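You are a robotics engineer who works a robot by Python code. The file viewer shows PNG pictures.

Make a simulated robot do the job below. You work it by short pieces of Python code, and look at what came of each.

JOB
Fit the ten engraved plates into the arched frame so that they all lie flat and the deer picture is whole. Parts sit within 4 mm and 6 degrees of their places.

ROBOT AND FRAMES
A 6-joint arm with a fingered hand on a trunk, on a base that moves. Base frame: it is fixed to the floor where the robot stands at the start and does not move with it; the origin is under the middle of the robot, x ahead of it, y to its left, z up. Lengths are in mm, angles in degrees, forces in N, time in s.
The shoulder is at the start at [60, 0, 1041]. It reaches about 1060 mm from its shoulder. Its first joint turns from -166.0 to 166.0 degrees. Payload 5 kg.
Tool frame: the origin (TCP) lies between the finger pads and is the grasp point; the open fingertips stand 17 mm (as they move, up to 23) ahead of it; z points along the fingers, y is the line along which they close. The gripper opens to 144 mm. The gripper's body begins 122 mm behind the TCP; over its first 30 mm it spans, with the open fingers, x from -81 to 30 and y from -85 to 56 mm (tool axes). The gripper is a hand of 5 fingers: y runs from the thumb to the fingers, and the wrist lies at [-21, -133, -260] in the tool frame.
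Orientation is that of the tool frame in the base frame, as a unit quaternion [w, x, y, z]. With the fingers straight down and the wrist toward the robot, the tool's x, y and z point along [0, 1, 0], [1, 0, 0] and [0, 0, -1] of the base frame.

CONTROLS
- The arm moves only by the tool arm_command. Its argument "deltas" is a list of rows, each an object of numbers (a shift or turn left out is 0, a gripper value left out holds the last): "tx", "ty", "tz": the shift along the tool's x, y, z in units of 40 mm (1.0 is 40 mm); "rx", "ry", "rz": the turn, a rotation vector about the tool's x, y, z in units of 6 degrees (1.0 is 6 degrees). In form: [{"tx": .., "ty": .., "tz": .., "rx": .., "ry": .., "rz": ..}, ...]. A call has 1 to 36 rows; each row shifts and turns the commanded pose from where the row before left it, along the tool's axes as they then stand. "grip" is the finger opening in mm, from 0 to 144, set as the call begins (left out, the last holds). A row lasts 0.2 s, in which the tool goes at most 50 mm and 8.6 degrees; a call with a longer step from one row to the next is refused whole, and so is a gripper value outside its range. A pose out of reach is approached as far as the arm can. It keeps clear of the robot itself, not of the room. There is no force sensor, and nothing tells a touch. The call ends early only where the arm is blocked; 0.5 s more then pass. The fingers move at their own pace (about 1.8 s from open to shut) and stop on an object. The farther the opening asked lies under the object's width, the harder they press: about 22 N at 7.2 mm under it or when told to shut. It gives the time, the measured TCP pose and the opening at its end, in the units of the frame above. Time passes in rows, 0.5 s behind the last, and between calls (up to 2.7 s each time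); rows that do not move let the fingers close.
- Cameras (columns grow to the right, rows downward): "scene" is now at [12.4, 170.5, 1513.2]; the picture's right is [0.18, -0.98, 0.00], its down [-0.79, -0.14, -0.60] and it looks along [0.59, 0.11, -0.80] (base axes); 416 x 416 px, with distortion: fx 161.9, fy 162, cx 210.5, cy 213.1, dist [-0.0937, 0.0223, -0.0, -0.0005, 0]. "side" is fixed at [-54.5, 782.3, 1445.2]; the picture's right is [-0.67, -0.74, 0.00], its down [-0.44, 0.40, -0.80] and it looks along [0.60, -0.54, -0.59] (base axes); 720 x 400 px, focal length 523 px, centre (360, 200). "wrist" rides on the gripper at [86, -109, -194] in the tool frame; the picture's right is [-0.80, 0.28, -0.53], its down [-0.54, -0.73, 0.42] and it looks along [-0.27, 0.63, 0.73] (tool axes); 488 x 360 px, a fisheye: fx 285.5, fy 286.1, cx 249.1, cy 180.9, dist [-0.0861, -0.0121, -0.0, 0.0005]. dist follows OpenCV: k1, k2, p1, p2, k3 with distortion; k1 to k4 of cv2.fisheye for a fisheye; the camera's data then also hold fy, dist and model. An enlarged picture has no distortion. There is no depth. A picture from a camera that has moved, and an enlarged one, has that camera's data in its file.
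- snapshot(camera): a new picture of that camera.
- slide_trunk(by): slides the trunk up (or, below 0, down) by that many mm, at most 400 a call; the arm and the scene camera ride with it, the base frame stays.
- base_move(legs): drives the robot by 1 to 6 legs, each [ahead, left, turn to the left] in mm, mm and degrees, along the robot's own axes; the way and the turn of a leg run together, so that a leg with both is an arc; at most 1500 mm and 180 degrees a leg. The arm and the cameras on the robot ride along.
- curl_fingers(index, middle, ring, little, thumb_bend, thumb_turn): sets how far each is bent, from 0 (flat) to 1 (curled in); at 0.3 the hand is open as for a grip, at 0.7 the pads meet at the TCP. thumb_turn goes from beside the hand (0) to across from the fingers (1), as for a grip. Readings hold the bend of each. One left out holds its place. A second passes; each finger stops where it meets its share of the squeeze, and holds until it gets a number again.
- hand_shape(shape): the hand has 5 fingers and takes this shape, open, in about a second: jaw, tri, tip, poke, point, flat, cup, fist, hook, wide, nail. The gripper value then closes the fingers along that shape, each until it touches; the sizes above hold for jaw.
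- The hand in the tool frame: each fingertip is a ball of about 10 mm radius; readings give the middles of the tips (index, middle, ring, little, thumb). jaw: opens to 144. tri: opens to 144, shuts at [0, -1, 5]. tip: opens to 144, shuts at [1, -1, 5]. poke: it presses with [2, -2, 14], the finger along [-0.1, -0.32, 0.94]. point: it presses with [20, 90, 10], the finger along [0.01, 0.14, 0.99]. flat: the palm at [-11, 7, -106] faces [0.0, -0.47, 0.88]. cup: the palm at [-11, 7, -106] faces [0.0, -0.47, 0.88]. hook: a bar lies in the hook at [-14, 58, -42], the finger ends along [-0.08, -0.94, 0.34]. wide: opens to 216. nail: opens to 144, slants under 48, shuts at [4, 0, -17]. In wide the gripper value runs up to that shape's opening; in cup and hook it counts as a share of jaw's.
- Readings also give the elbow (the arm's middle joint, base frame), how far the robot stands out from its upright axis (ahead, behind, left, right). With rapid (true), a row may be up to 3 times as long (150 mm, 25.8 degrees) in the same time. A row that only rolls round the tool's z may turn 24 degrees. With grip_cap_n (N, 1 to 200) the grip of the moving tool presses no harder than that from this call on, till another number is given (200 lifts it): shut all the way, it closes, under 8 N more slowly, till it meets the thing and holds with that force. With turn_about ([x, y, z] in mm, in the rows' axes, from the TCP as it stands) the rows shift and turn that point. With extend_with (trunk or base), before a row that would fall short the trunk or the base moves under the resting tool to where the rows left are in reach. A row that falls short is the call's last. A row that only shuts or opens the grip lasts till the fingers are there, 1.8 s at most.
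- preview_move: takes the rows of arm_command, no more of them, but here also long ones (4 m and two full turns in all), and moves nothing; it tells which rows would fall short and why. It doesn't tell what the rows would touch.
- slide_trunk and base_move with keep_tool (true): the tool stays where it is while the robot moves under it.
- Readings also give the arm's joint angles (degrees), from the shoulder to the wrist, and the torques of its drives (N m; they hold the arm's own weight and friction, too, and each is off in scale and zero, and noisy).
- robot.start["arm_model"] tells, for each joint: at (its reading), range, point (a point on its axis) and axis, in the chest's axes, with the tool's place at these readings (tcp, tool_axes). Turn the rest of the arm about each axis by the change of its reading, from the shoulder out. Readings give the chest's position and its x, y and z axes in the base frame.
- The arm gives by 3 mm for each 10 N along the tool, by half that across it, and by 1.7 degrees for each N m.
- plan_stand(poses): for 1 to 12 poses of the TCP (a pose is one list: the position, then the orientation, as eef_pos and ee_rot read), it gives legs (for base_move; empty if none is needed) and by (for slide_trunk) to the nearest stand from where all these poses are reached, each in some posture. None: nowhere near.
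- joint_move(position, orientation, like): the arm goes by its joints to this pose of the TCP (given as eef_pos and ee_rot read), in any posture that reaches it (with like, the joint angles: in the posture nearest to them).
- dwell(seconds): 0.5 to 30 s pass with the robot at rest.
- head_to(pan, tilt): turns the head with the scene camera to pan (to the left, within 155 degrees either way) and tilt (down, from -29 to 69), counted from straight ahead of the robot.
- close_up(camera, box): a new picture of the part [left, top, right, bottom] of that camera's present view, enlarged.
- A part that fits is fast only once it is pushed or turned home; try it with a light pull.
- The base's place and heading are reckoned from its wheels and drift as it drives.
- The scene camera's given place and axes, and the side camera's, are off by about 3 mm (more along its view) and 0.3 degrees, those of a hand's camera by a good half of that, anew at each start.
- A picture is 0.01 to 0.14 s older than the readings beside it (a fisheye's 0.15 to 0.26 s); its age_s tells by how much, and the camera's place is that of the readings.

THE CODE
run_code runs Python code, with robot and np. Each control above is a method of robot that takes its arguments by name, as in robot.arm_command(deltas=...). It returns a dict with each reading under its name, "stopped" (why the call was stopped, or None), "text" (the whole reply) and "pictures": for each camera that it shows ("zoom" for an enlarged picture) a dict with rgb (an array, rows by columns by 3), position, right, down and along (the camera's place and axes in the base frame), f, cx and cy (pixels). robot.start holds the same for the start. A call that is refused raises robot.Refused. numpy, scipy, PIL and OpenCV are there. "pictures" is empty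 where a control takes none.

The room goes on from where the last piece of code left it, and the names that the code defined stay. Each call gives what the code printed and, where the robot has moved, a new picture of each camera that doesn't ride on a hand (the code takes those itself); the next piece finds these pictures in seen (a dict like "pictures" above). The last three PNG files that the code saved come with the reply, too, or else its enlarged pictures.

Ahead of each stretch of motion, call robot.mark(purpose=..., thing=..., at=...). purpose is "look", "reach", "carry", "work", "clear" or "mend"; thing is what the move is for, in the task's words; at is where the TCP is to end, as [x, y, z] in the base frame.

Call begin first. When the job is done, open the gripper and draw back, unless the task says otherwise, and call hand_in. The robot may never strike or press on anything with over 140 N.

Request:
begin()

```text
The code runs in /workdir/runs/start0.
time: 0.0
eef_pos: [136.7, 347.5, 1025.1]
ee_rot: [0.001, 0.707, 0.707, -0.001]
width: 143.6
shape: jaw
bend: [0.3, 0.3, 0.3, 0.3, 0.3, 0.97]
fingertips: [[8.9, 81.6, 4.3], [-16.1, 81.6, 6.5], [-39.0, 82.9, 0.6], [-60.5, 79.7, -25.9], [-0.1, -82.4, 2.8]]
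joint angles: [-99.7, -17.5, 0.0, 127.7, -65.9, 95.3, 81.1]
joint torques: [-0.01, -9.23, 0.62, -15.22, -2.27, -0.3, 0.15]
elbow: [71.3, -68.9, 1389.3]
trunk travel left (down, up): [-450.0, 140.0]
robot x, y, heading: [0.1, 1.0, 0.0]
stands out: [319.0, 319.0, 452.0, 319.0]
chest position: [-1.0, 0.5, 1039.3]
chest axes: [[1.0, 0.0, 0.0004], [0.0, 1.0, -0.001], [-0.0004, 0.001, 1.0]]
head pan, tilt: [10.2, 53.0]
at 0 s; pictures: scene, side
```

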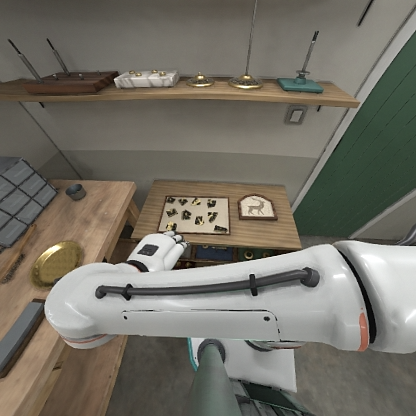

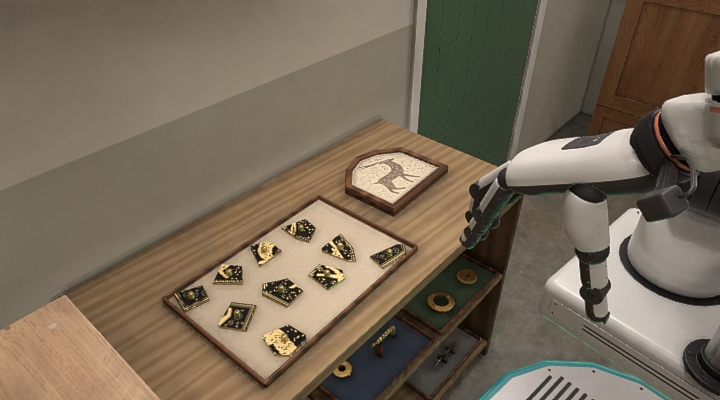

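```python
print(robot.start.keys())
print(robot.start['arm_model'])
for k,v in robot.start['pictures'].items():
    print(k,{a:b for a,b in v.items() if a!='rgb'})
from PIL import Image
r=robot.close_up(camera='side',box=[150,180,430,390])
print(r['text'])
z=r['pictures']['zoom']; print({a:b for a,b in z.items() if a!='rgb'}, z['rgb'].shape)
Image.fromarray(z['rgb']).save('a.png')
r=robot.close_up(camera='side',box=[335,135,455,225])
z=r['pictures']['zoom']; print({a:b for a,b in z.items() if a!='rgb'}, z['rgb'].shape)
Image.fromarray(z['rgb']).save('b.png')
r=robot.close_up(camera='scene',box=[150,170,290,260])
z=r['pictures']['zoom']; print({a:b for a,b in z.items() if a!='rgb'}, z['rgb'].shape)
Image.fromarray(z['rgb']).save('c.png')
```

```text
dict_keys(['stopped', 'text', 'time', 'eef_pos', 'ee_rot', 'width', 'shape', 'bend', 'fingertips', 'joint angles', 'joint torques', 'elbow', 'trunk travel left (down, up)', 'robot x, y, heading', 'stands out', 'chest position', 'chest axes', 'head pan, tilt', 'pictures', 'arm_model'])
{'at': [-99.71, -17.49, 0.0, 127.67, -65.86, 95.34, 81.08], 'range': [[-164.0, 164.0], [-84.0, 118.0], [0.0, 0.0], [2.0, 147.0], [-164.0, 164.0], [-164.0, 164.0], [-172.0, 172.0]], 'point': [[60.3, -0.9, -171.4], [60.4, -1.1, 0.2], [65.8, -32.6, 101.4], [72.1, -69.4, 349.3], [49.1, 65.4, 340.9], [4.8, 323.6, 244.9], [46.9, 323.6, 189.0]], 'axis': [[-0.0004, 0.001, -1.0], [-0.9857, -0.1687, 0.0002], [0.0, 0.0, 0.0], [-0.9857, -0.1687, 0.0002], [-0.1585, 0.9255, -0.344], [-0.3826, 0.1352, -0.914], [0.6014, 0.0009, -0.7989]], 'slides': [False, False, False, False, False, False, False], 'tcp': [138.0, 345.2, -15.3], 'tool_axes': [[-0.0001, 1.0, 0.0011], [1.0, 0.0001, -0.0005], [-0.0005, 0.0011, -1.0]]}
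scene {'position': array([  12.4,  170.5, 1513.2]), 'right': array([ 0.1768, -0.9842,  0.0011]), 'down': array([-0.7854, -0.1418, -0.6025]), 'along': array([ 0.5932,  0.1057, -0.7981]), 'f': 161.9, 'cx': 210.5, 'cy': 213.1, 'fy': 162.0, 'dist': array([-0.0937,  0.0223, -0.    , -0.0005,  0.    ]), 'model': 'radial', 'age_s': 0.047}
wrist {'position': array([  29.4,  433.4, 1217.2]), 'right': array([ 0.2819, -0.7957,  0.536 ]), 'down': array([-0.7256, -0.5424, -0.4235]), 'along': array([ 0.6277, -0.2696, -0.7303]), 'f': 285.5, 'cx': 249.1, 'cy': 180.9, 'fy': 286.1, 'dist': array([-0.0861, -0.0121, -0.    ,  0.0005]), 'model': 'fisheye', 'age_s': 0.21}
side {'position': array([ -54.5,  782.3, 1445.2]), 'right': array([-0.6675, -0.7446,  0.    ]), 'down': array([-0.4427,  0.3968, -0.8041]), 'along': array([ 0.5988, -0.5367, -0.5945]), 'f': 523.1, 'cx': 360.0, 'cy': 200.0, 'age_s': 0.028}
1.90 times; it has an f, cx and cy of its own
{'position': array([ -54.5,  782.3, 1445.2]), 'right': array([-0.6675, -0.7446,  0.    ]), 'down': array([-0.4427,  0.3968, -0.8041]), 'along': array([ 0.5988, -0.5367, -0.5945]), 'f': 996.3, 'cx': 493.3, 'cy': 38.1, 'age_s': 0.028} (400, 720, 3)
{'position': array([ -54.5,  782.3, 1445.2]), 'right': array([-0.6675, -0.7446,  0.    ]), 'down': array([-0.4427,  0.3968, -0.8041]), 'along': array([ 0.5988, -0.5367, -0.5945]), 'f': 2324.7, 'cx': 204.4, 'cy': 288.9, 'age_s': 0.028} (400, 720, 3)
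{'position': array([  12.4,  170.5, 1513.2]), 'right': array([ 0.1768, -0.9842,  0.0011]), 'down': array([-0.7854, -0.1418, -0.6025]), 'along': array([ 0.5932,  0.1057, -0.7981]), 'f': 468.6, 'cx': 178.5, 'cy': 202.2, 'age_s': 0.047} (416, 416, 3)
at 0 s; pictures: a.png, b.png, c.png
```

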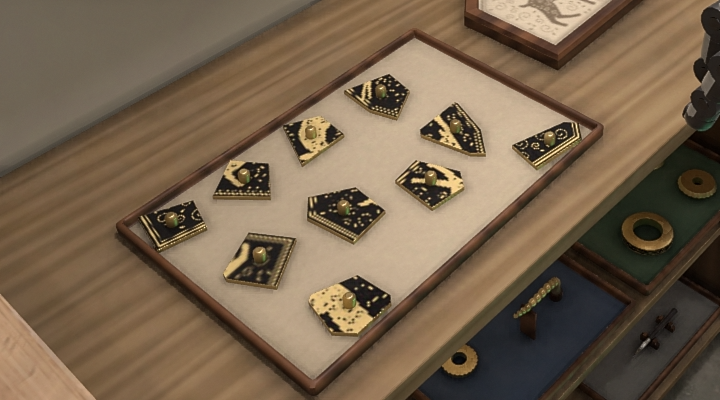

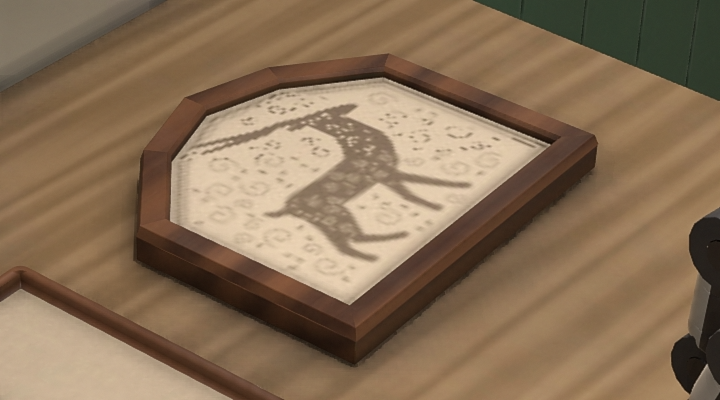

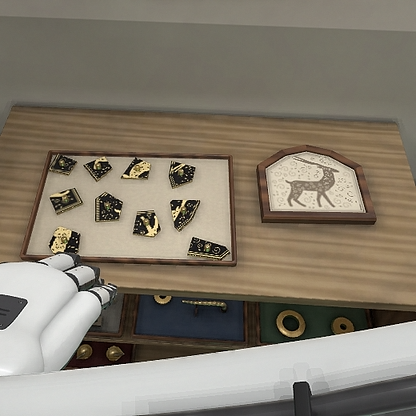

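```python
import cv2, pickle
from scipy.spatial.transform import Rotation as Rot
np.set_printoptions(precision=2,suppress=True,linewidth=160)
def cam_R(c): return np.array([c['right'],c['down'],c['along']],float)
def proj(c,P):
    P=np.asarray(P,float); sh=P.shape[:-1]
    Q=(P.reshape(-1,3)-np.array(c['position']))@cam_R(c).T
    x=Q[:,0]/Q[:,2]; y=Q[:,1]/Q[:,2]
    m=c.get('model')
    if m=='radial':
        k1,k2,p1,p2,k3=c['dist']; r2=x*x+y*y; d=1+k1*r2+k2*r2**2+k3*r2**3
        x,y=x*d+2*p1*x*y+p2*(r2+2*x*x), y*d+p1*(r2+2*y*y)+2*p2*x*y
    elif m=='fisheye':
        k=c['dist']; r=np.hypot(Q[:,0],Q[:,1])+1e-12; th=np.arctan2(r,Q[:,2])
        td=th*(1+k[0]*th**2+k[1]*th**4+k[2]*th**6+k[3]*th**8)
        x,y=Q[:,0]/r*td,Q[:,1]/r*td
    return np.stack([c['f']*x+c['cx'],c.get('fy',c['f'])*y+c['cy']],-1).reshape(*sh,2)
def ray(c,uv):
    uv=np.asarray(uv,float).reshape(-1,2)
    K=np.array([[c['f'],0,c['cx']],[0,c.get('fy',c['f']),c['cy']],[0,0,1.]])
    m=c.get('model')
    if m=='radial': n=cv2.undistortPoints(uv[:,None],K,np.array(c['dist'],float))[:,0]
    elif m=='fisheye': n=cv2.fisheye.undistortPoints(uv[:,None],K,np.array(c['dist'],float))[:,0]
    else: n=(uv-K[:2,2])/np.array([K[0,0],K[1,1]])
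    d=np.c_[n,np.ones(len(n))]@np.linalg.inv(cam_R(c)).T
    return d/np.linalg.norm(d,axis=1)[:,None]
def back(c,uv,z):
    d=ray(c,uv); p=np.array(c['position'],float)
    return p+d*((z-p[2])/d[:,2])[:,None]
def tri(obs):
    A=np.zeros((3,3));b=np.zeros(3)
    for c,uv in obs:
        d=ray(c,uv)[0];M=np.eye(3)-np.outer(d,d);A+=M;b+=M@np.array(c['position'])
    X=np.linalg.solve(A,b)
    res=[np.linalg.norm((np.eye(3)-np.outer(ray(c,uv)[0],ray(c,uv)[0]))@(X-np.array(c['position']))) for c,uv in obs]
    return X,np.array(res)
def zoom(cam,box):
    return robot.close_up(camera=cam,box=[float(b) for b in box])['pictures']['zoom']
def save(img,name): Image.fromarray(np.clip(img,0,255).astype(np.uint8)).save(name)
# ortho picture: up = +x, right = -y
def ortho(cs,x0,x1,y0,y1,z,s):
    if isinstance(cs,dict): cs=[cs]
    H=int(round((x1-x0)*s));W=int(round((y1-y0)*s))
    X=x1-(np.arange(H)+.5)/s; Y=y1-(np.arange(W)+.5)/s
    P=np.stack([np.repeat(X[:,None],W,1),np.repeat(Y[None],H,0),np.full((H,W),z)],-1)
    acc=np.zeros((H,W,3));ws=np.zeros((H,W))
    for c in cs:
        uv=proj(c,P).astype(np.float32); h,w=c['rgb'].shape[:2]
        im=cv2.remap(c['rgb'],uv[...,0]-PO,uv[...,1]-PO,cv2.INTER_CUBIC)
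        wt=np.clip(np.minimum(np.minimum(uv[...,0]-1,w-2-uv[...,0]),np.minimum(uv[...,1]-1,h-2-uv[...,1])),0,30)
        acc+=im*wt[...,None];ws+=wt
    return acc/np.maximum(ws,1e-6)[...,None]
PO=0.5
side0=[]
for x in range(150,450,100):
    for y in range(130,400,55):
        b=[x,min(y,333),x+120,min(y,333)+66.67]
        side0.append(zoom('side',b))
print(side0[0]['f'],side0[0]['cx'],side0[0]['cy'],len(side0))
scene0=[]
for x in (150,185,220):
    scene0.append(zoom('scene',[x,180,x+69,249]))
print(scene0[0]['f'])
save(np.hstack([s['rgb'] for s in scene0]),'a.png')
w=robot.snapshot(camera='wrist')['pictures']['wrist']
save(w['rgb'],'b.png')
```

```text
3136.7 1259.6 419.8 15
961.0
at 0 s; pictures: a.png, b.png
```

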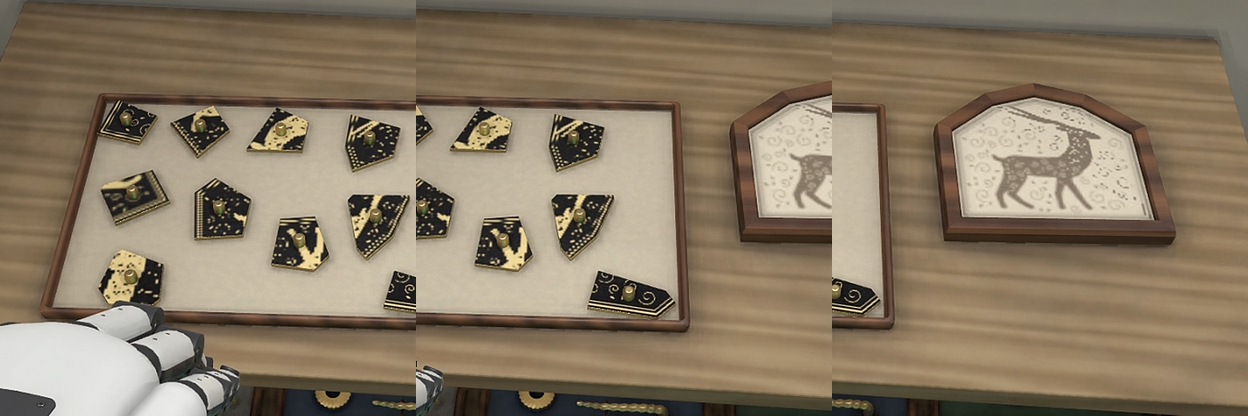

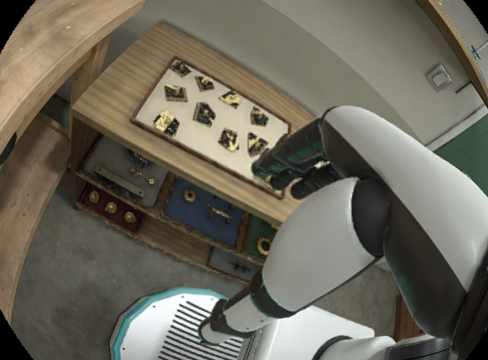

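```python
wr0=[zoom('wrist',[x,y,x+81.3,y+60]) for x in (125,185,235) for y in (45,90,135)]
print(wr0[0]['f'],wr0[0].get('model'),wr0[0]['along'],w['along'])
# rough triangulation
c1=scene0[2]; 
cb=dict(position=side0[0]['position'],right=side0[0]['right'],down=side0[0]['down'],along=side0[0]['along'],f=2324.7,cx=204.4,cy=288.9)
for n,a,b in [('outer near-left top',(355,327),(941-832,222)),('outer near-right top',(597,138),(1174-832,227)),('apex',(271,66),(1034-832,83)),('near-left bottom',(356,364),(945-832,241)),('deer tail',(266,214),(992-832,156))]:
    print(n,tri([(cb,a),(c1,b)]))
```

```text
1281.7 None [ 0.63 -0.27 -0.73] [ 0.63 -0.27 -0.73]
outer near-left top (array([590.34, 104.26, 733.97]), array([2.39, 2.39]))
outer near-right top (array([ 630.26, -129.88,  727.77]), array([2.8, 2.8]))
apex (array([739.34,  26.37, 792.51]), array([5.92, 5.92]))
near-left bottom (array([594.1 ,  95.81, 701.15]), array([0.02, 0.02]))
deer tail (array([705.16,  54.98, 718.23]), array([1.03, 1.03]))
at 0 s; pictures: 030_zoom.png, 031_zoom.png, 032_zoom.png
```

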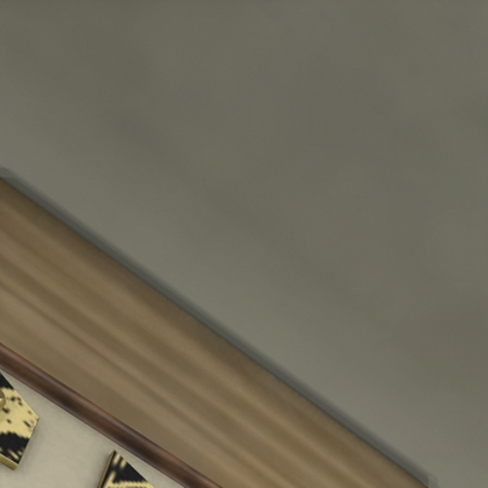

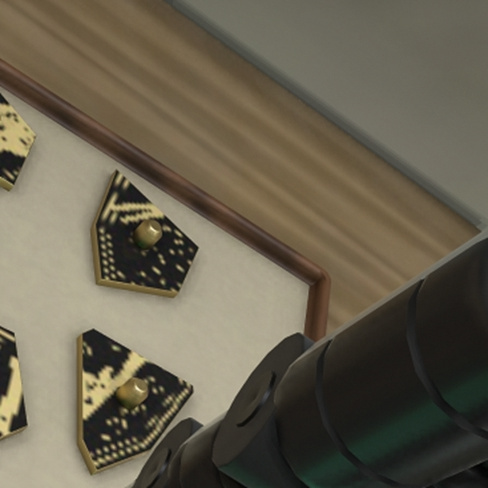

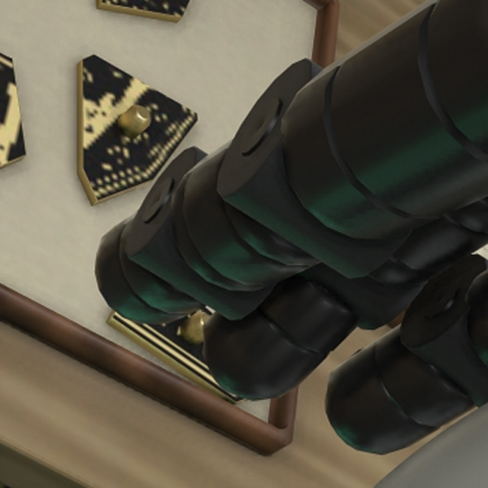

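```python
A=ortho(side0,520,830,-160,560,712,2)
B=ortho(scene0,520,830,-160,560,712,2)
C=ortho(wr0,520,830,-160,560,712,2)
save(A,'a.png');save(B,'b.png');save(C,'c.png')
```

```text
at 0 s; pictures: a.png, b.png, c.png
```

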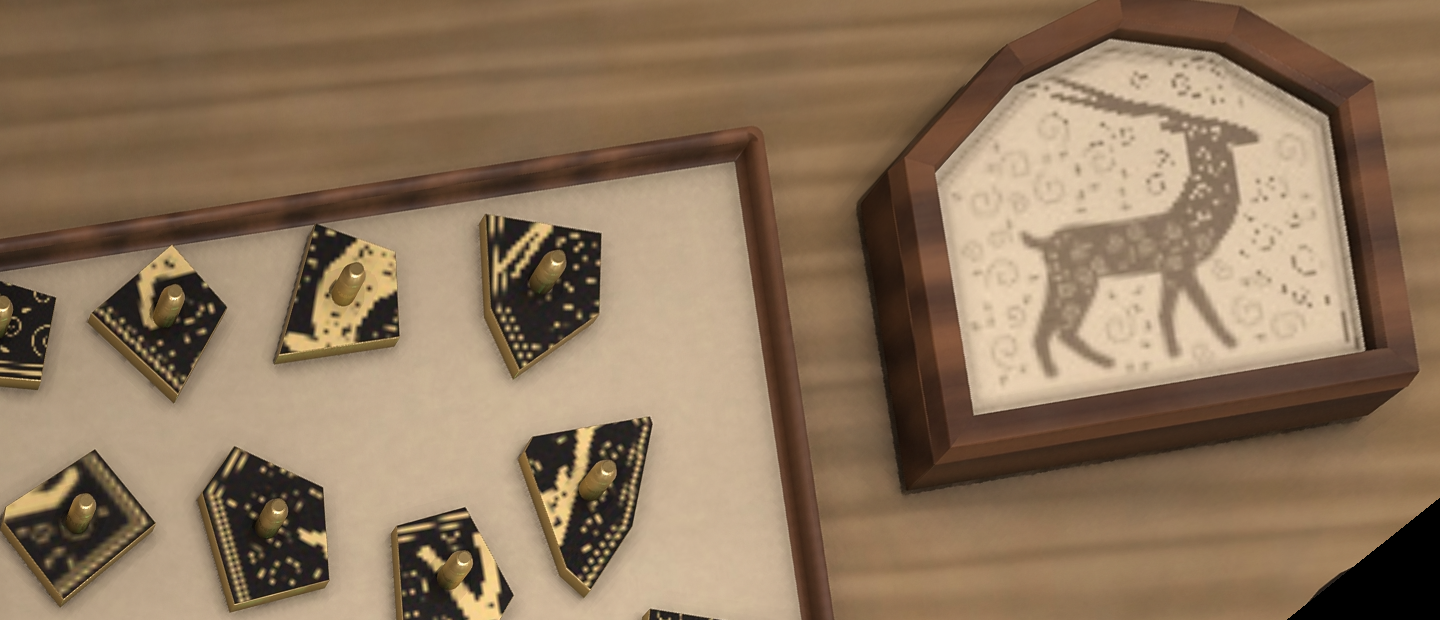

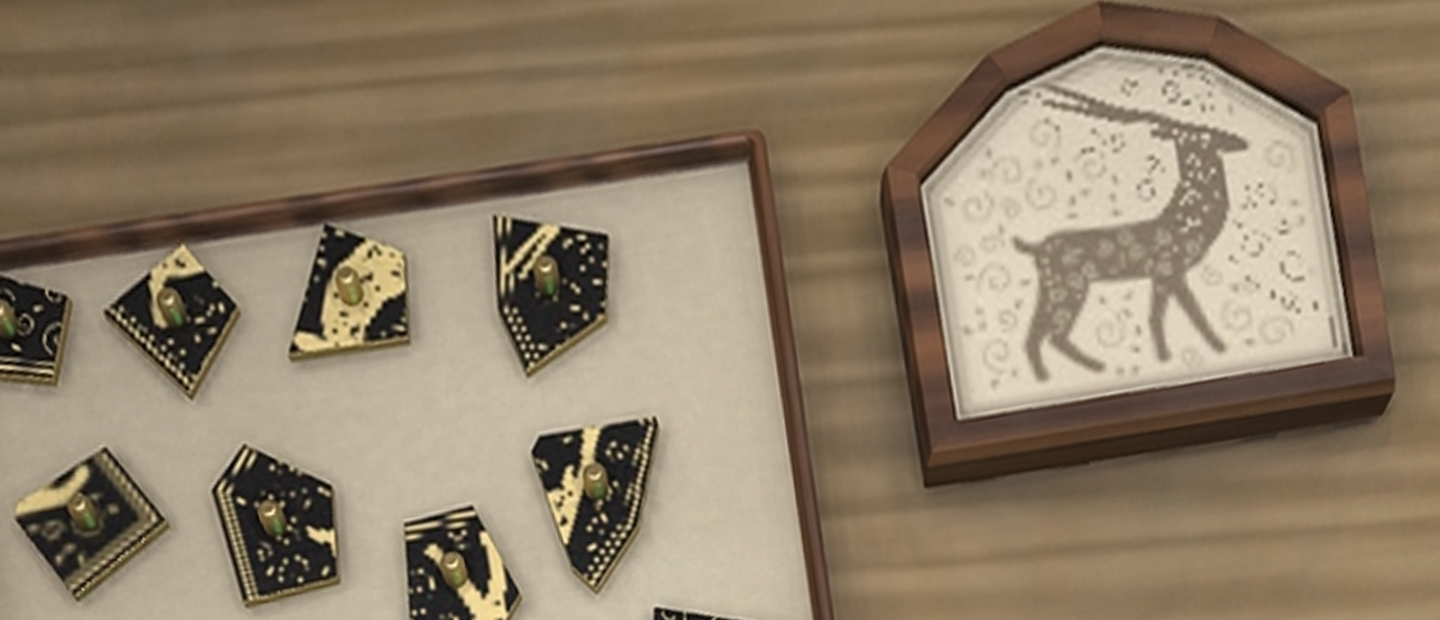

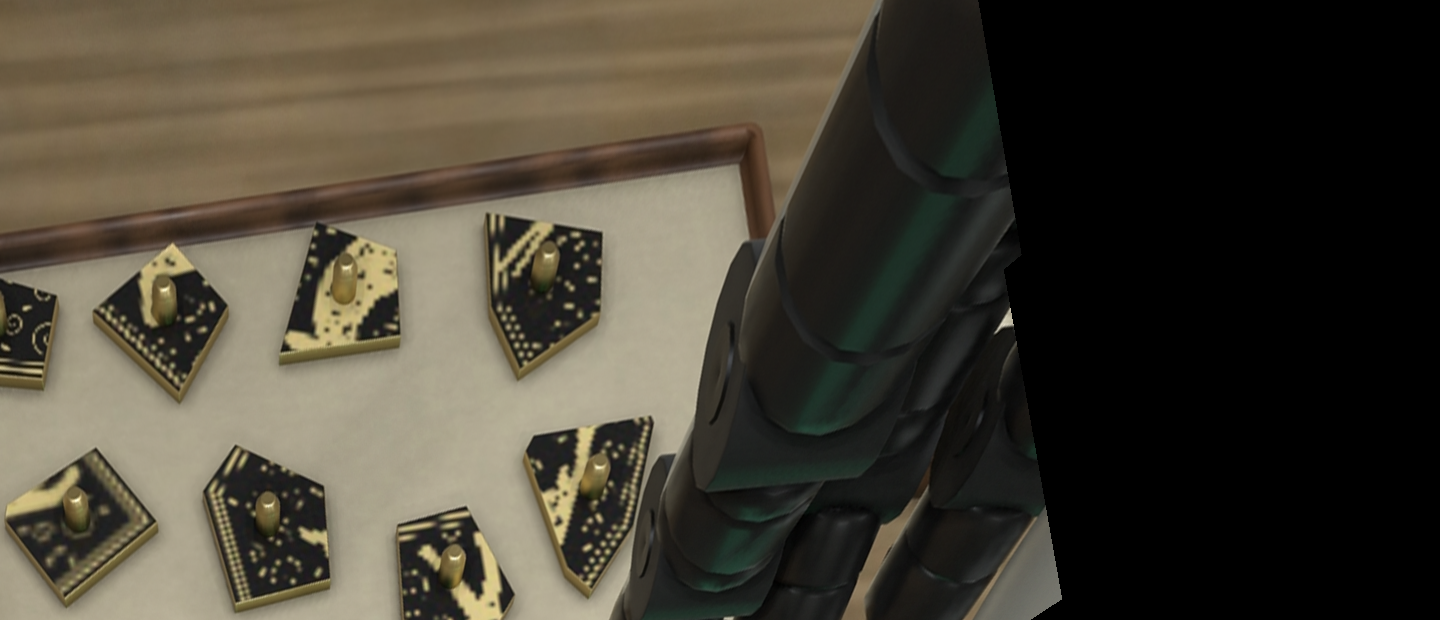

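```python
A=ortho(side0,380,780,130,640,712,3)
save(A,'a.png')
B=ortho(side0,590,850,-160,130,720,4)
save(B,'b.png')
C=ortho(scene0,590,850,-160,130,720,4)
save(C,'c.png')
```

```text
at 0 s; pictures: a.png, b.png, c.png
```

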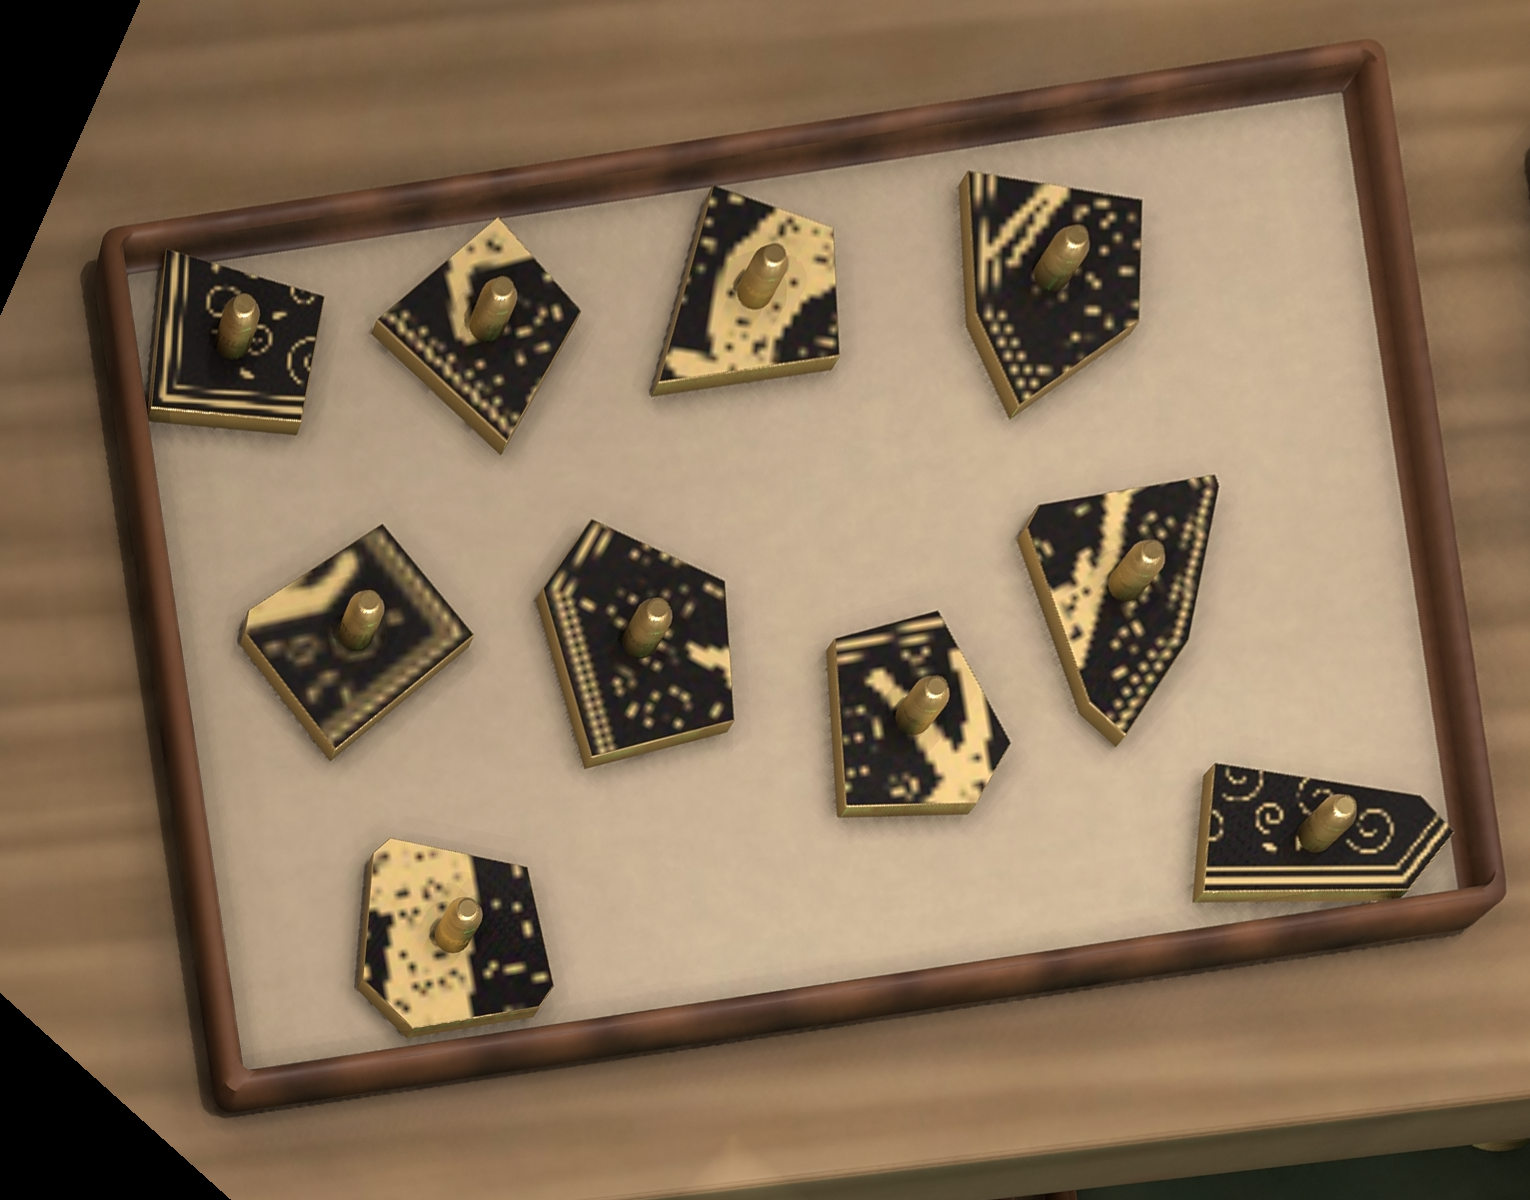

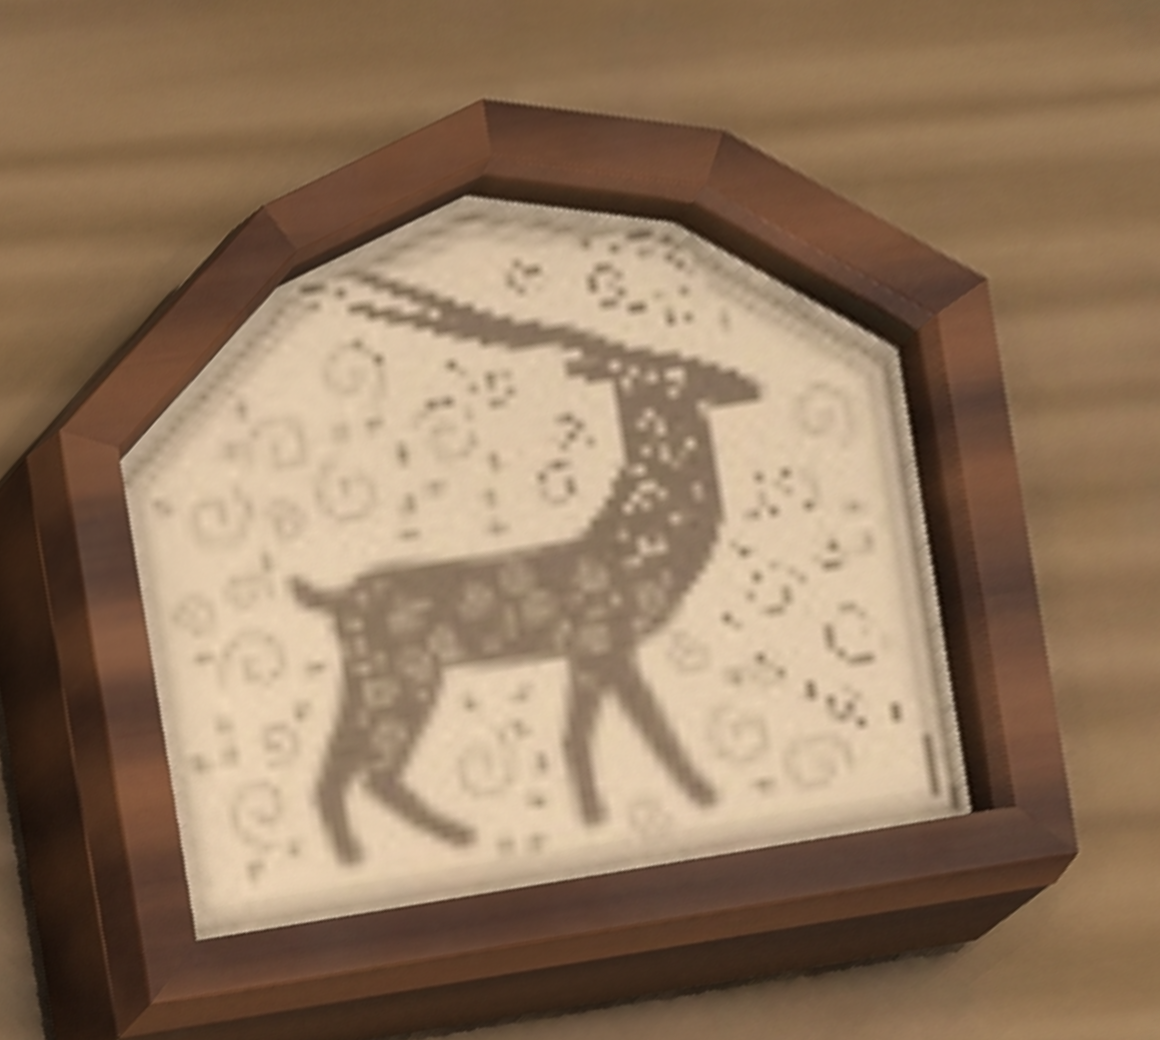

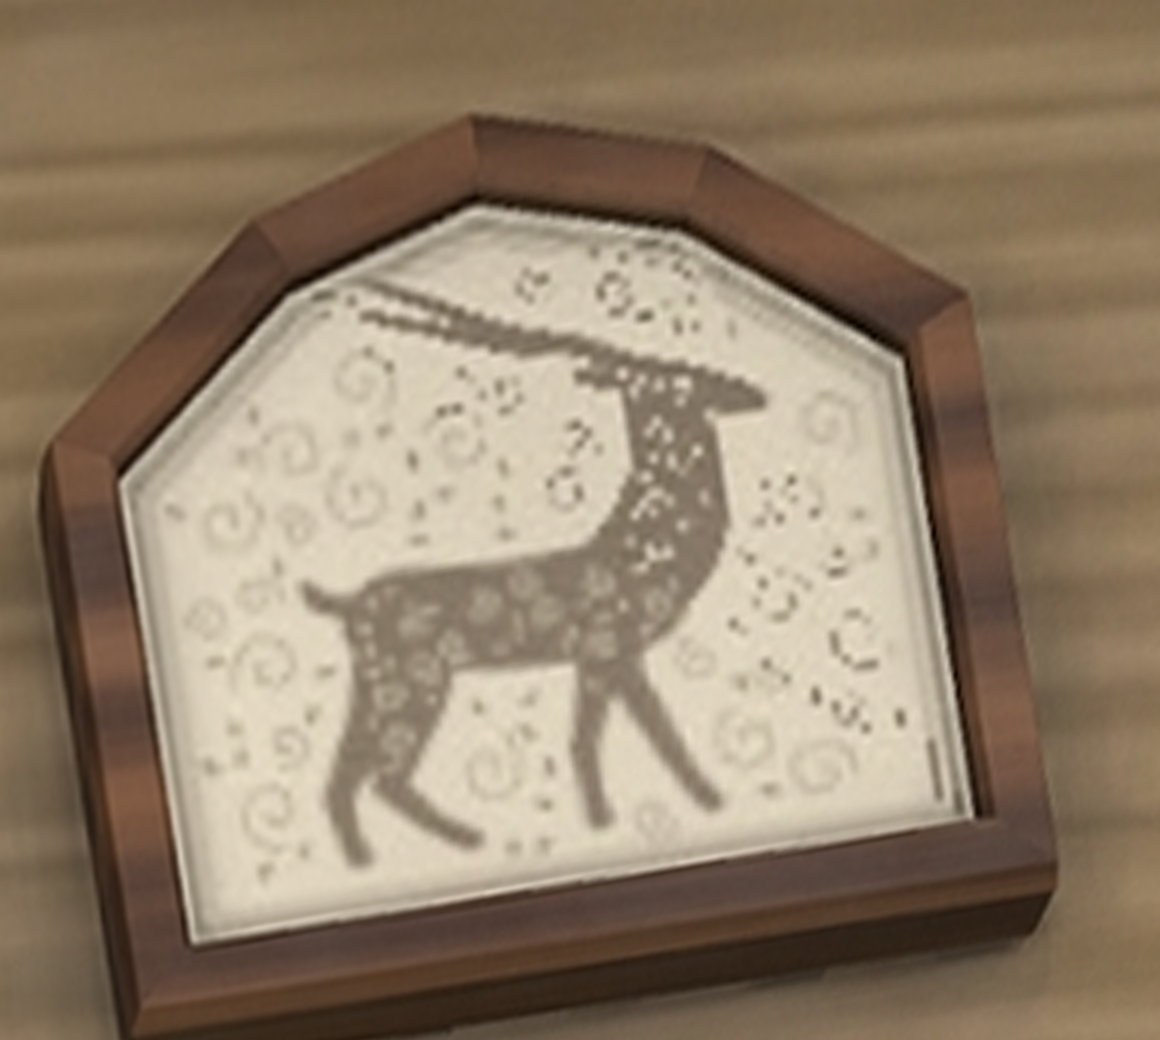

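```python
raw={0:[(167,250),(324,297),(301,420),(152,407)],
1:[(498,218),(580,311),(505,440),(377,319)],
2:[(713,186),(834,228),(839,355),(657,382)],
3:[(969,171),(1142,200),(1139,320),(1018,403),(976,312)],
4:[(383,525),(473,635),(335,745),(244,627),(248,610)],
5:[(593,520),(724,581),(733,720),(592,755),(544,587)],
6:[(835,640),(938,611),(1010,743),(974,803),(846,804)],
7:[(1038,505),(1215,475),(1218,485),(1189,638),(1124,735),(1087,700),(1027,527)],
8:[(390,838),(528,867),(553,985),(539,1006),(413,1022),(364,977),(373,853)],
9:[(1215,764),(1421,796),(1453,832),(1407,890),(1205,888)]}
poly0={k:np.array([(780-r/3,640-c/3) for c,r in v]) for k,v in raw.items()}
def centroid(p):
    x,y=p[:,0],p[:,1];cr=x*np.roll(y,-1)-np.roll(x,-1)*y;A=cr.sum()/2
    return np.array([((x+np.roll(x,-1))*cr).sum(),((y+np.roll(y,-1))*cr).sum()])/(6*A),abs(A)
def crop(cs,c,z,h=50,s=6):
    return np.ascontiguousarray(np.clip(ortho(cs,c[0]-h,c[0]+h,c[1]-h,c[1]+h,z,s),0,255).astype(np.uint8))
def topx(p,c,h=50,s=6):
    p=np.asarray(p,float).reshape(-1,2)
    return np.c_[(c[1]+h-p[:,1])*s-.5,(c[0]+h-p[:,0])*s-.5]
def dots(im,pts,col=(255,0,0),r=2):
    for q in pts: cv2.circle(im,(int(round(q[0]*16)),int(round(q[1]*16))),r*16,col,-1,cv2.LINE_AA,4)
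def lines(im,pts,col=(255,0,0),t=1):
    cv2.polylines(im,[np.round(np.asarray(pts)*16).astype(np.int32)],True,col,t,cv2.LINE_AA,4)
ims=[]
for k,p in poly0.items():
    c,a=centroid(p);print(k,c,round(a),np.linalg.norm(p-np.roll(p,-1,0),axis=1))
    im=crop(side0,c,712,55,6);dots(im,topx(p,c,55,6));dots(im,topx(c,c,55,6),(0,255,255));ims.append(im)
save(np.vstack([np.hstack(ims[0:2]),np.hstack(ims[2:4])]),'a.png')
save(np.vstack([np.hstack(ims[4:6]),np.hstack(ims[6:8])]),'b.png')
save(np.hstack(ims[8:10]),'c.png')
```

```text
0 [666.   562.25] 2443 [54.63 41.71 49.86 52.57]
1 [671.79 477.89] 2507 [41.33 49.74 58.71 52.54]
2 [682.7  388.51] 2740 [42.69 42.37 61.33 67.95]
3 [688.82 289.38] 3237 [58.47 40.01 48.91 33.41 47.06]
4 [569.36 521.36] 2929 [47.38 58.83 49.67  5.82 53.18]
5 [566.54 426.59] 3456 [48.17 46.43 48.43 58.24 27.67]
6 [540.89 335.53] 2828 [35.67 50.12 23.32 42.67 54.79]
7 [585.28 264.83] 3380 [59.84  3.48 51.91 38.92 16.98 61.04  8.2 ]
8 [468.81 488.95] 3030 [47.   40.21  8.41 42.34 22.18 41.44  7.56]
9 [501.93 201.29] 2688 [69.49 16.06 24.68 67.34 41.47]
at 0 s; pictures: a.png, b.png, c.png
```

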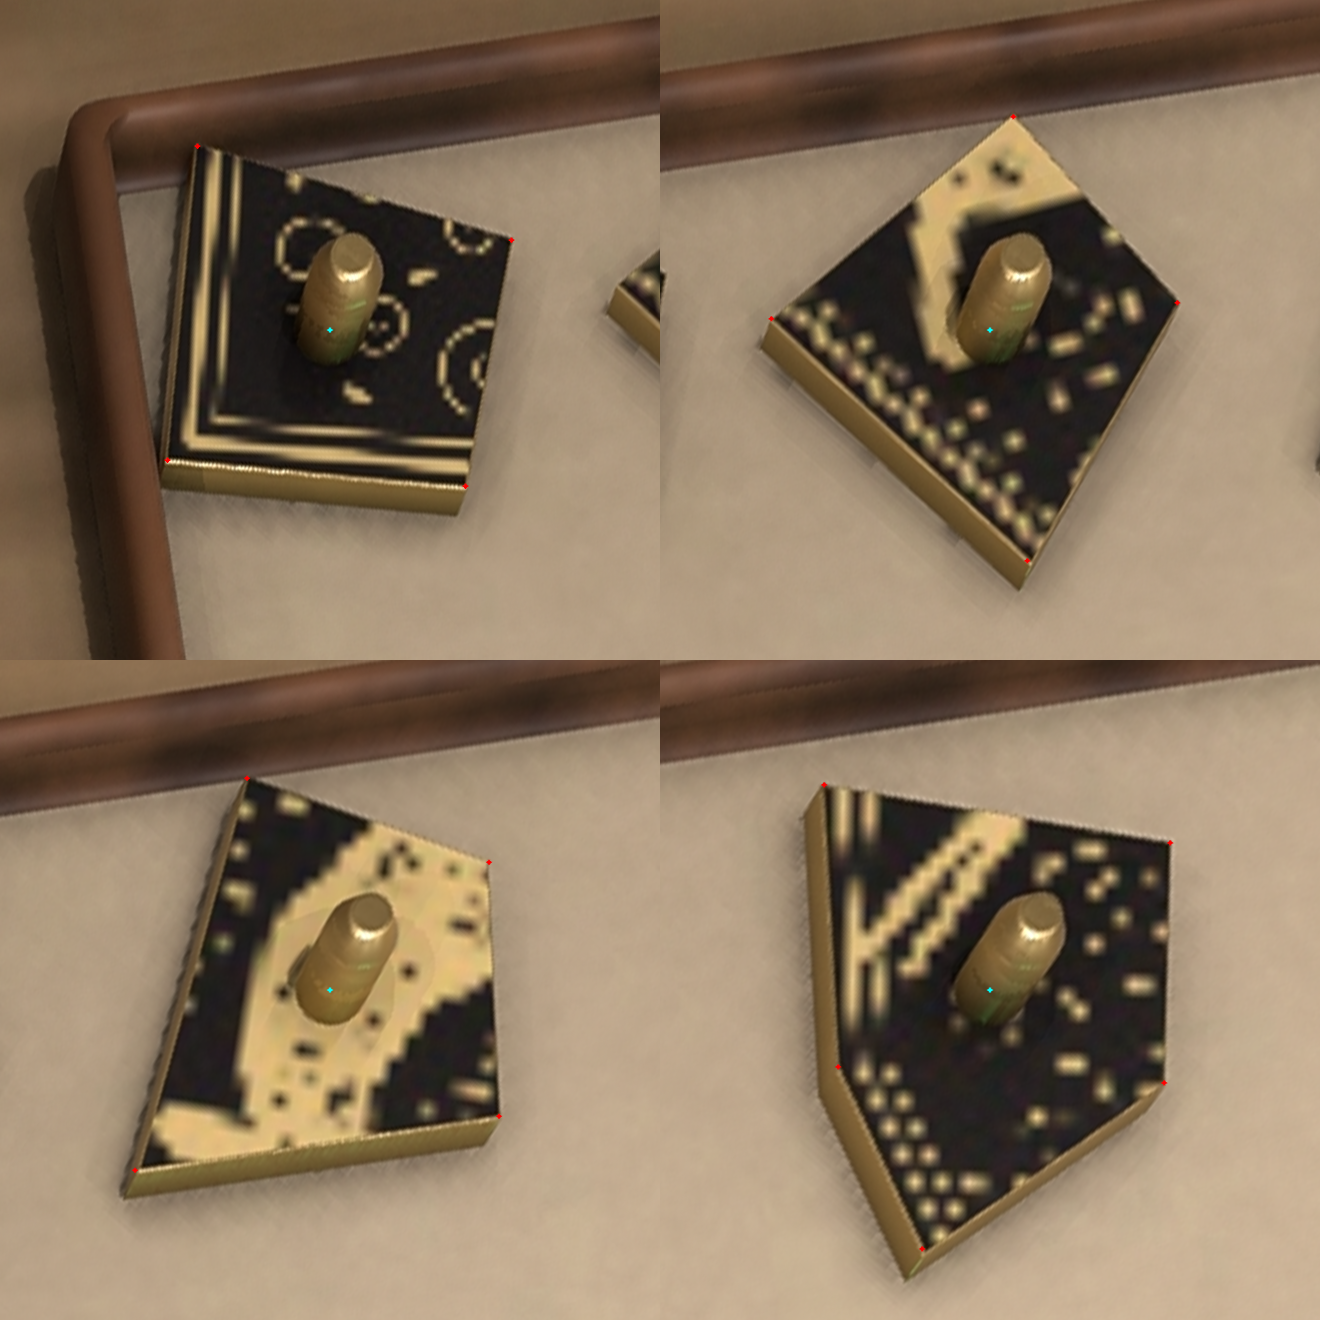

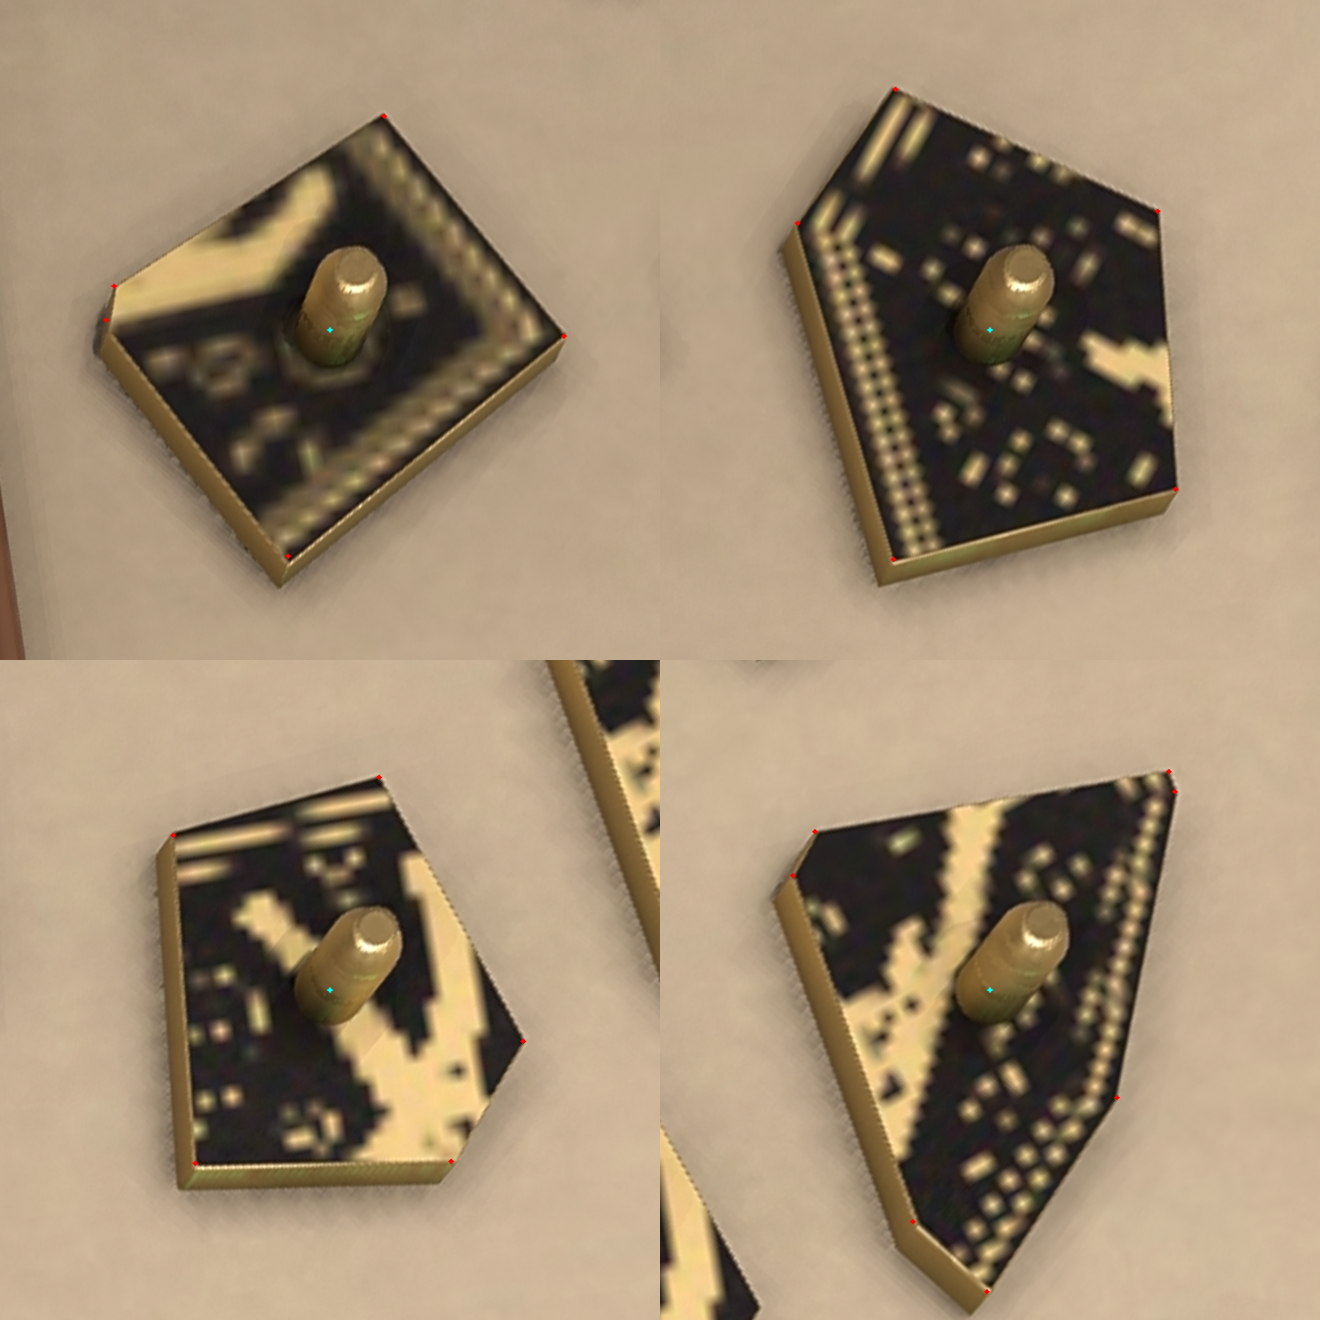

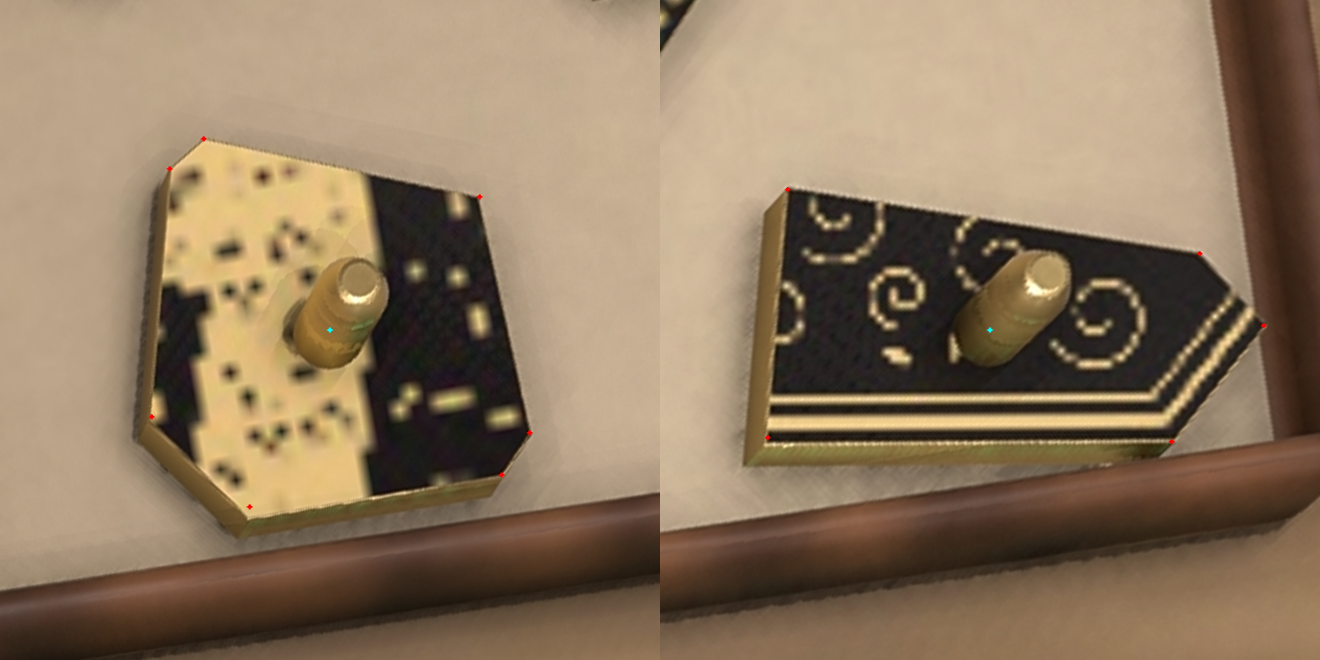

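```python
def frompx(q,c,h=55,s=6): return np.array([c[0]+h-(q[1]+.5)/s, c[1]+h-(q[0]+.5)/s])
cen0={k:centroid(p)[0] for k,p in poly0.items()}
poly0[8][4]=frompx((247,518),cen0[8]); poly0[9][4]=frompx((768-660,441),cen0[9]); poly0[4][2]=frompx((287,562),cen0[4]); poly0[3][3]=frompx((924-660,1253-660),cen0[3])
poly0[4][3]=frompx((108,326),cen0[4])
cen0={k:centroid(p)[0] for k,p in poly0.items()}
# frame print
S=2
FX0,FX1,FY0,FY1=560,860,-170,130
Fimg=ortho(side0,FX0,FX1,FY0,FY1,720,S)
fr_px=np.array([(186,958),(974,830),(899,348),(678,222),(467,195),(272,289),(108,472)])
frp=np.c_[850-fr_px[:,1]/4,130-fr_px[:,0]/4]
def Fpx(p): p=np.asarray(p).reshape(-1,2); return np.c_[(FY1-p[:,1])*S-.5,(FX1-p[:,0])*S-.5]
g=cv2.GaussianBlur(Fimg.mean(2).astype(np.float32),(0,0),2)
fm=np.zeros(g.shape,np.uint8);cv2.fillPoly(fm,[np.round(Fpx(frp)).astype(np.int32)],1)
deer=np.clip((195-g)/60,0,1)*cv2.erode(fm,np.ones((13,13)))
def R2(a): a=np.radians(a); return np.array([[np.cos(a),-np.sin(a)],[np.sin(a),np.cos(a)]])
def plate_tex(k,ang,h=50,s=S,cs=None):
    n=int(2*h*s); X=h-(np.arange(n)+.5)/s
    P=np.stack([np.repeat(X[:,None],n,1),np.repeat(X[None],n,0)],-1)
    Q=P@R2(-ang).T
    src=ptex[k]; im=cv2.remap(src,((55-Q[...,1])*6-.5).astype(np.float32),((55-Q[...,0])*6-.5).astype(np.float32),cv2.INTER_LINEAR)
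    m=np.zeros((n,n),np.uint8); pp=(poly0[k]-cen0[k])@R2(ang).T
    cv2.fillPoly(m,[np.round(np.c_[(h-pp[:,1])*s-.5,(h-pp[:,0])*s-.5]*16).astype(np.int32)],1,8,4)
    return im,m,Q
ptex={k:crop(side0,cen0[k],712,55,6) for k in poly0}
res={}
for k in poly0:
    out=[]
    d=cen0[k]-np.array([-54.5,782.3]);d/=np.linalg.norm(d)
    for ang in range(-180,180,2):
        im,m,Q=plate_tex(k,ang)
        t=np.clip((cv2.GaussianBlur(im.mean(2).astype(np.float32),(0,0),2)-40)/130,0,1)
        al=np.clip(Q@d,0,14); kn=np.linalg.norm(Q-al[...,None]*d,axis=-1)<7.5
        mm=(cv2.erode(m,np.ones((5,5)))*(~kn)).astype(np.float32)
        e=cv2.matchTemplate(deer.astype(np.float32),t.astype(np.float32),cv2.TM_SQDIFF,mask=mm)/mm.sum()
        o=cv2.matchTemplate((1-fm).astype(np.float32),m.astype(np.float32),cv2.TM_CCORR)/m.sum()
        e=e+o*3
        i,j=np.unravel_index(np.argmin(e),e.shape)
        out.append((e[i,j],ang,FX1-(i/S+50),FY1-(j/S+50)))
    out.sort();res[k]=out
    print(k,np.array(out[0]),[np.round(o,3).tolist() for o in out if abs(o[1]-out[0][1])>20][:1])
def render(pl,s=4):
    im=np.clip(ortho(side0,590,830,-140,120,720,s),0,255).astype(np.uint8)
    for k,(a,x,y) in pl.items():
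        t,m,Q=plate_tex(k,a,50,s)
        M=np.float32([[1,0,(120-y-50)*s],[0,1,(830-x-50)*s]])
        t=cv2.warpAffine(t,M,im.shape[1::-1]);m=cv2.warpAffine(m*255,M,im.shape[1::-1])/255.
        im=(im*(1-m[...,None])+t*m[...,None]).astype(np.uint8)
        cv2.putText(im,str(k),(int((120-y)*s)-8,int((830-x)*s)+8),0,1,(255,0,0),2)
    return im
save(render({k:res[k][0][1:] for k in res}),'a.png')
```

```text
0 [   0.02 -130.    745.     52.  ] [[0.027, -78.0, 701.5, 70.0]]
1 [  0.03  52.   647.5   12.  ] [[0.053, -112.0, 696.0, 62.0]]
2 [   0.02 -164.    723.5   -38.  ] [[0.083, -48.0, 700.5, 6.5]]
3 [  0.03 -68.   758.5   38.5 ] [[0.057, 84.0, 665.5, -59.5]]
4 [   0.03 -120.    645.5    63.5 ] [[0.063, 28.0, 704.5, -61.5]]
5 [  0.02  -8.   709.    72.5 ] [[0.043, -58.0, 741.0, 57.0]]
6 [  0.02 174.   665.   -35.5 ] [[0.043, -180.0, 664.5, -36.0]]
7 [  0.05  94.   771.5  -21.  ] [[0.078, -84.0, 760.0, 19.0]]
8 [  0.01 100.   704.    15.5 ] [[0.045, -14.0, 729.5, -45.5]]
9 [  0.02  98.   728.   -80.  ] [[0.029, -132.0, 740.0, 67.5]]
at 0 s; pictures: a.png
```

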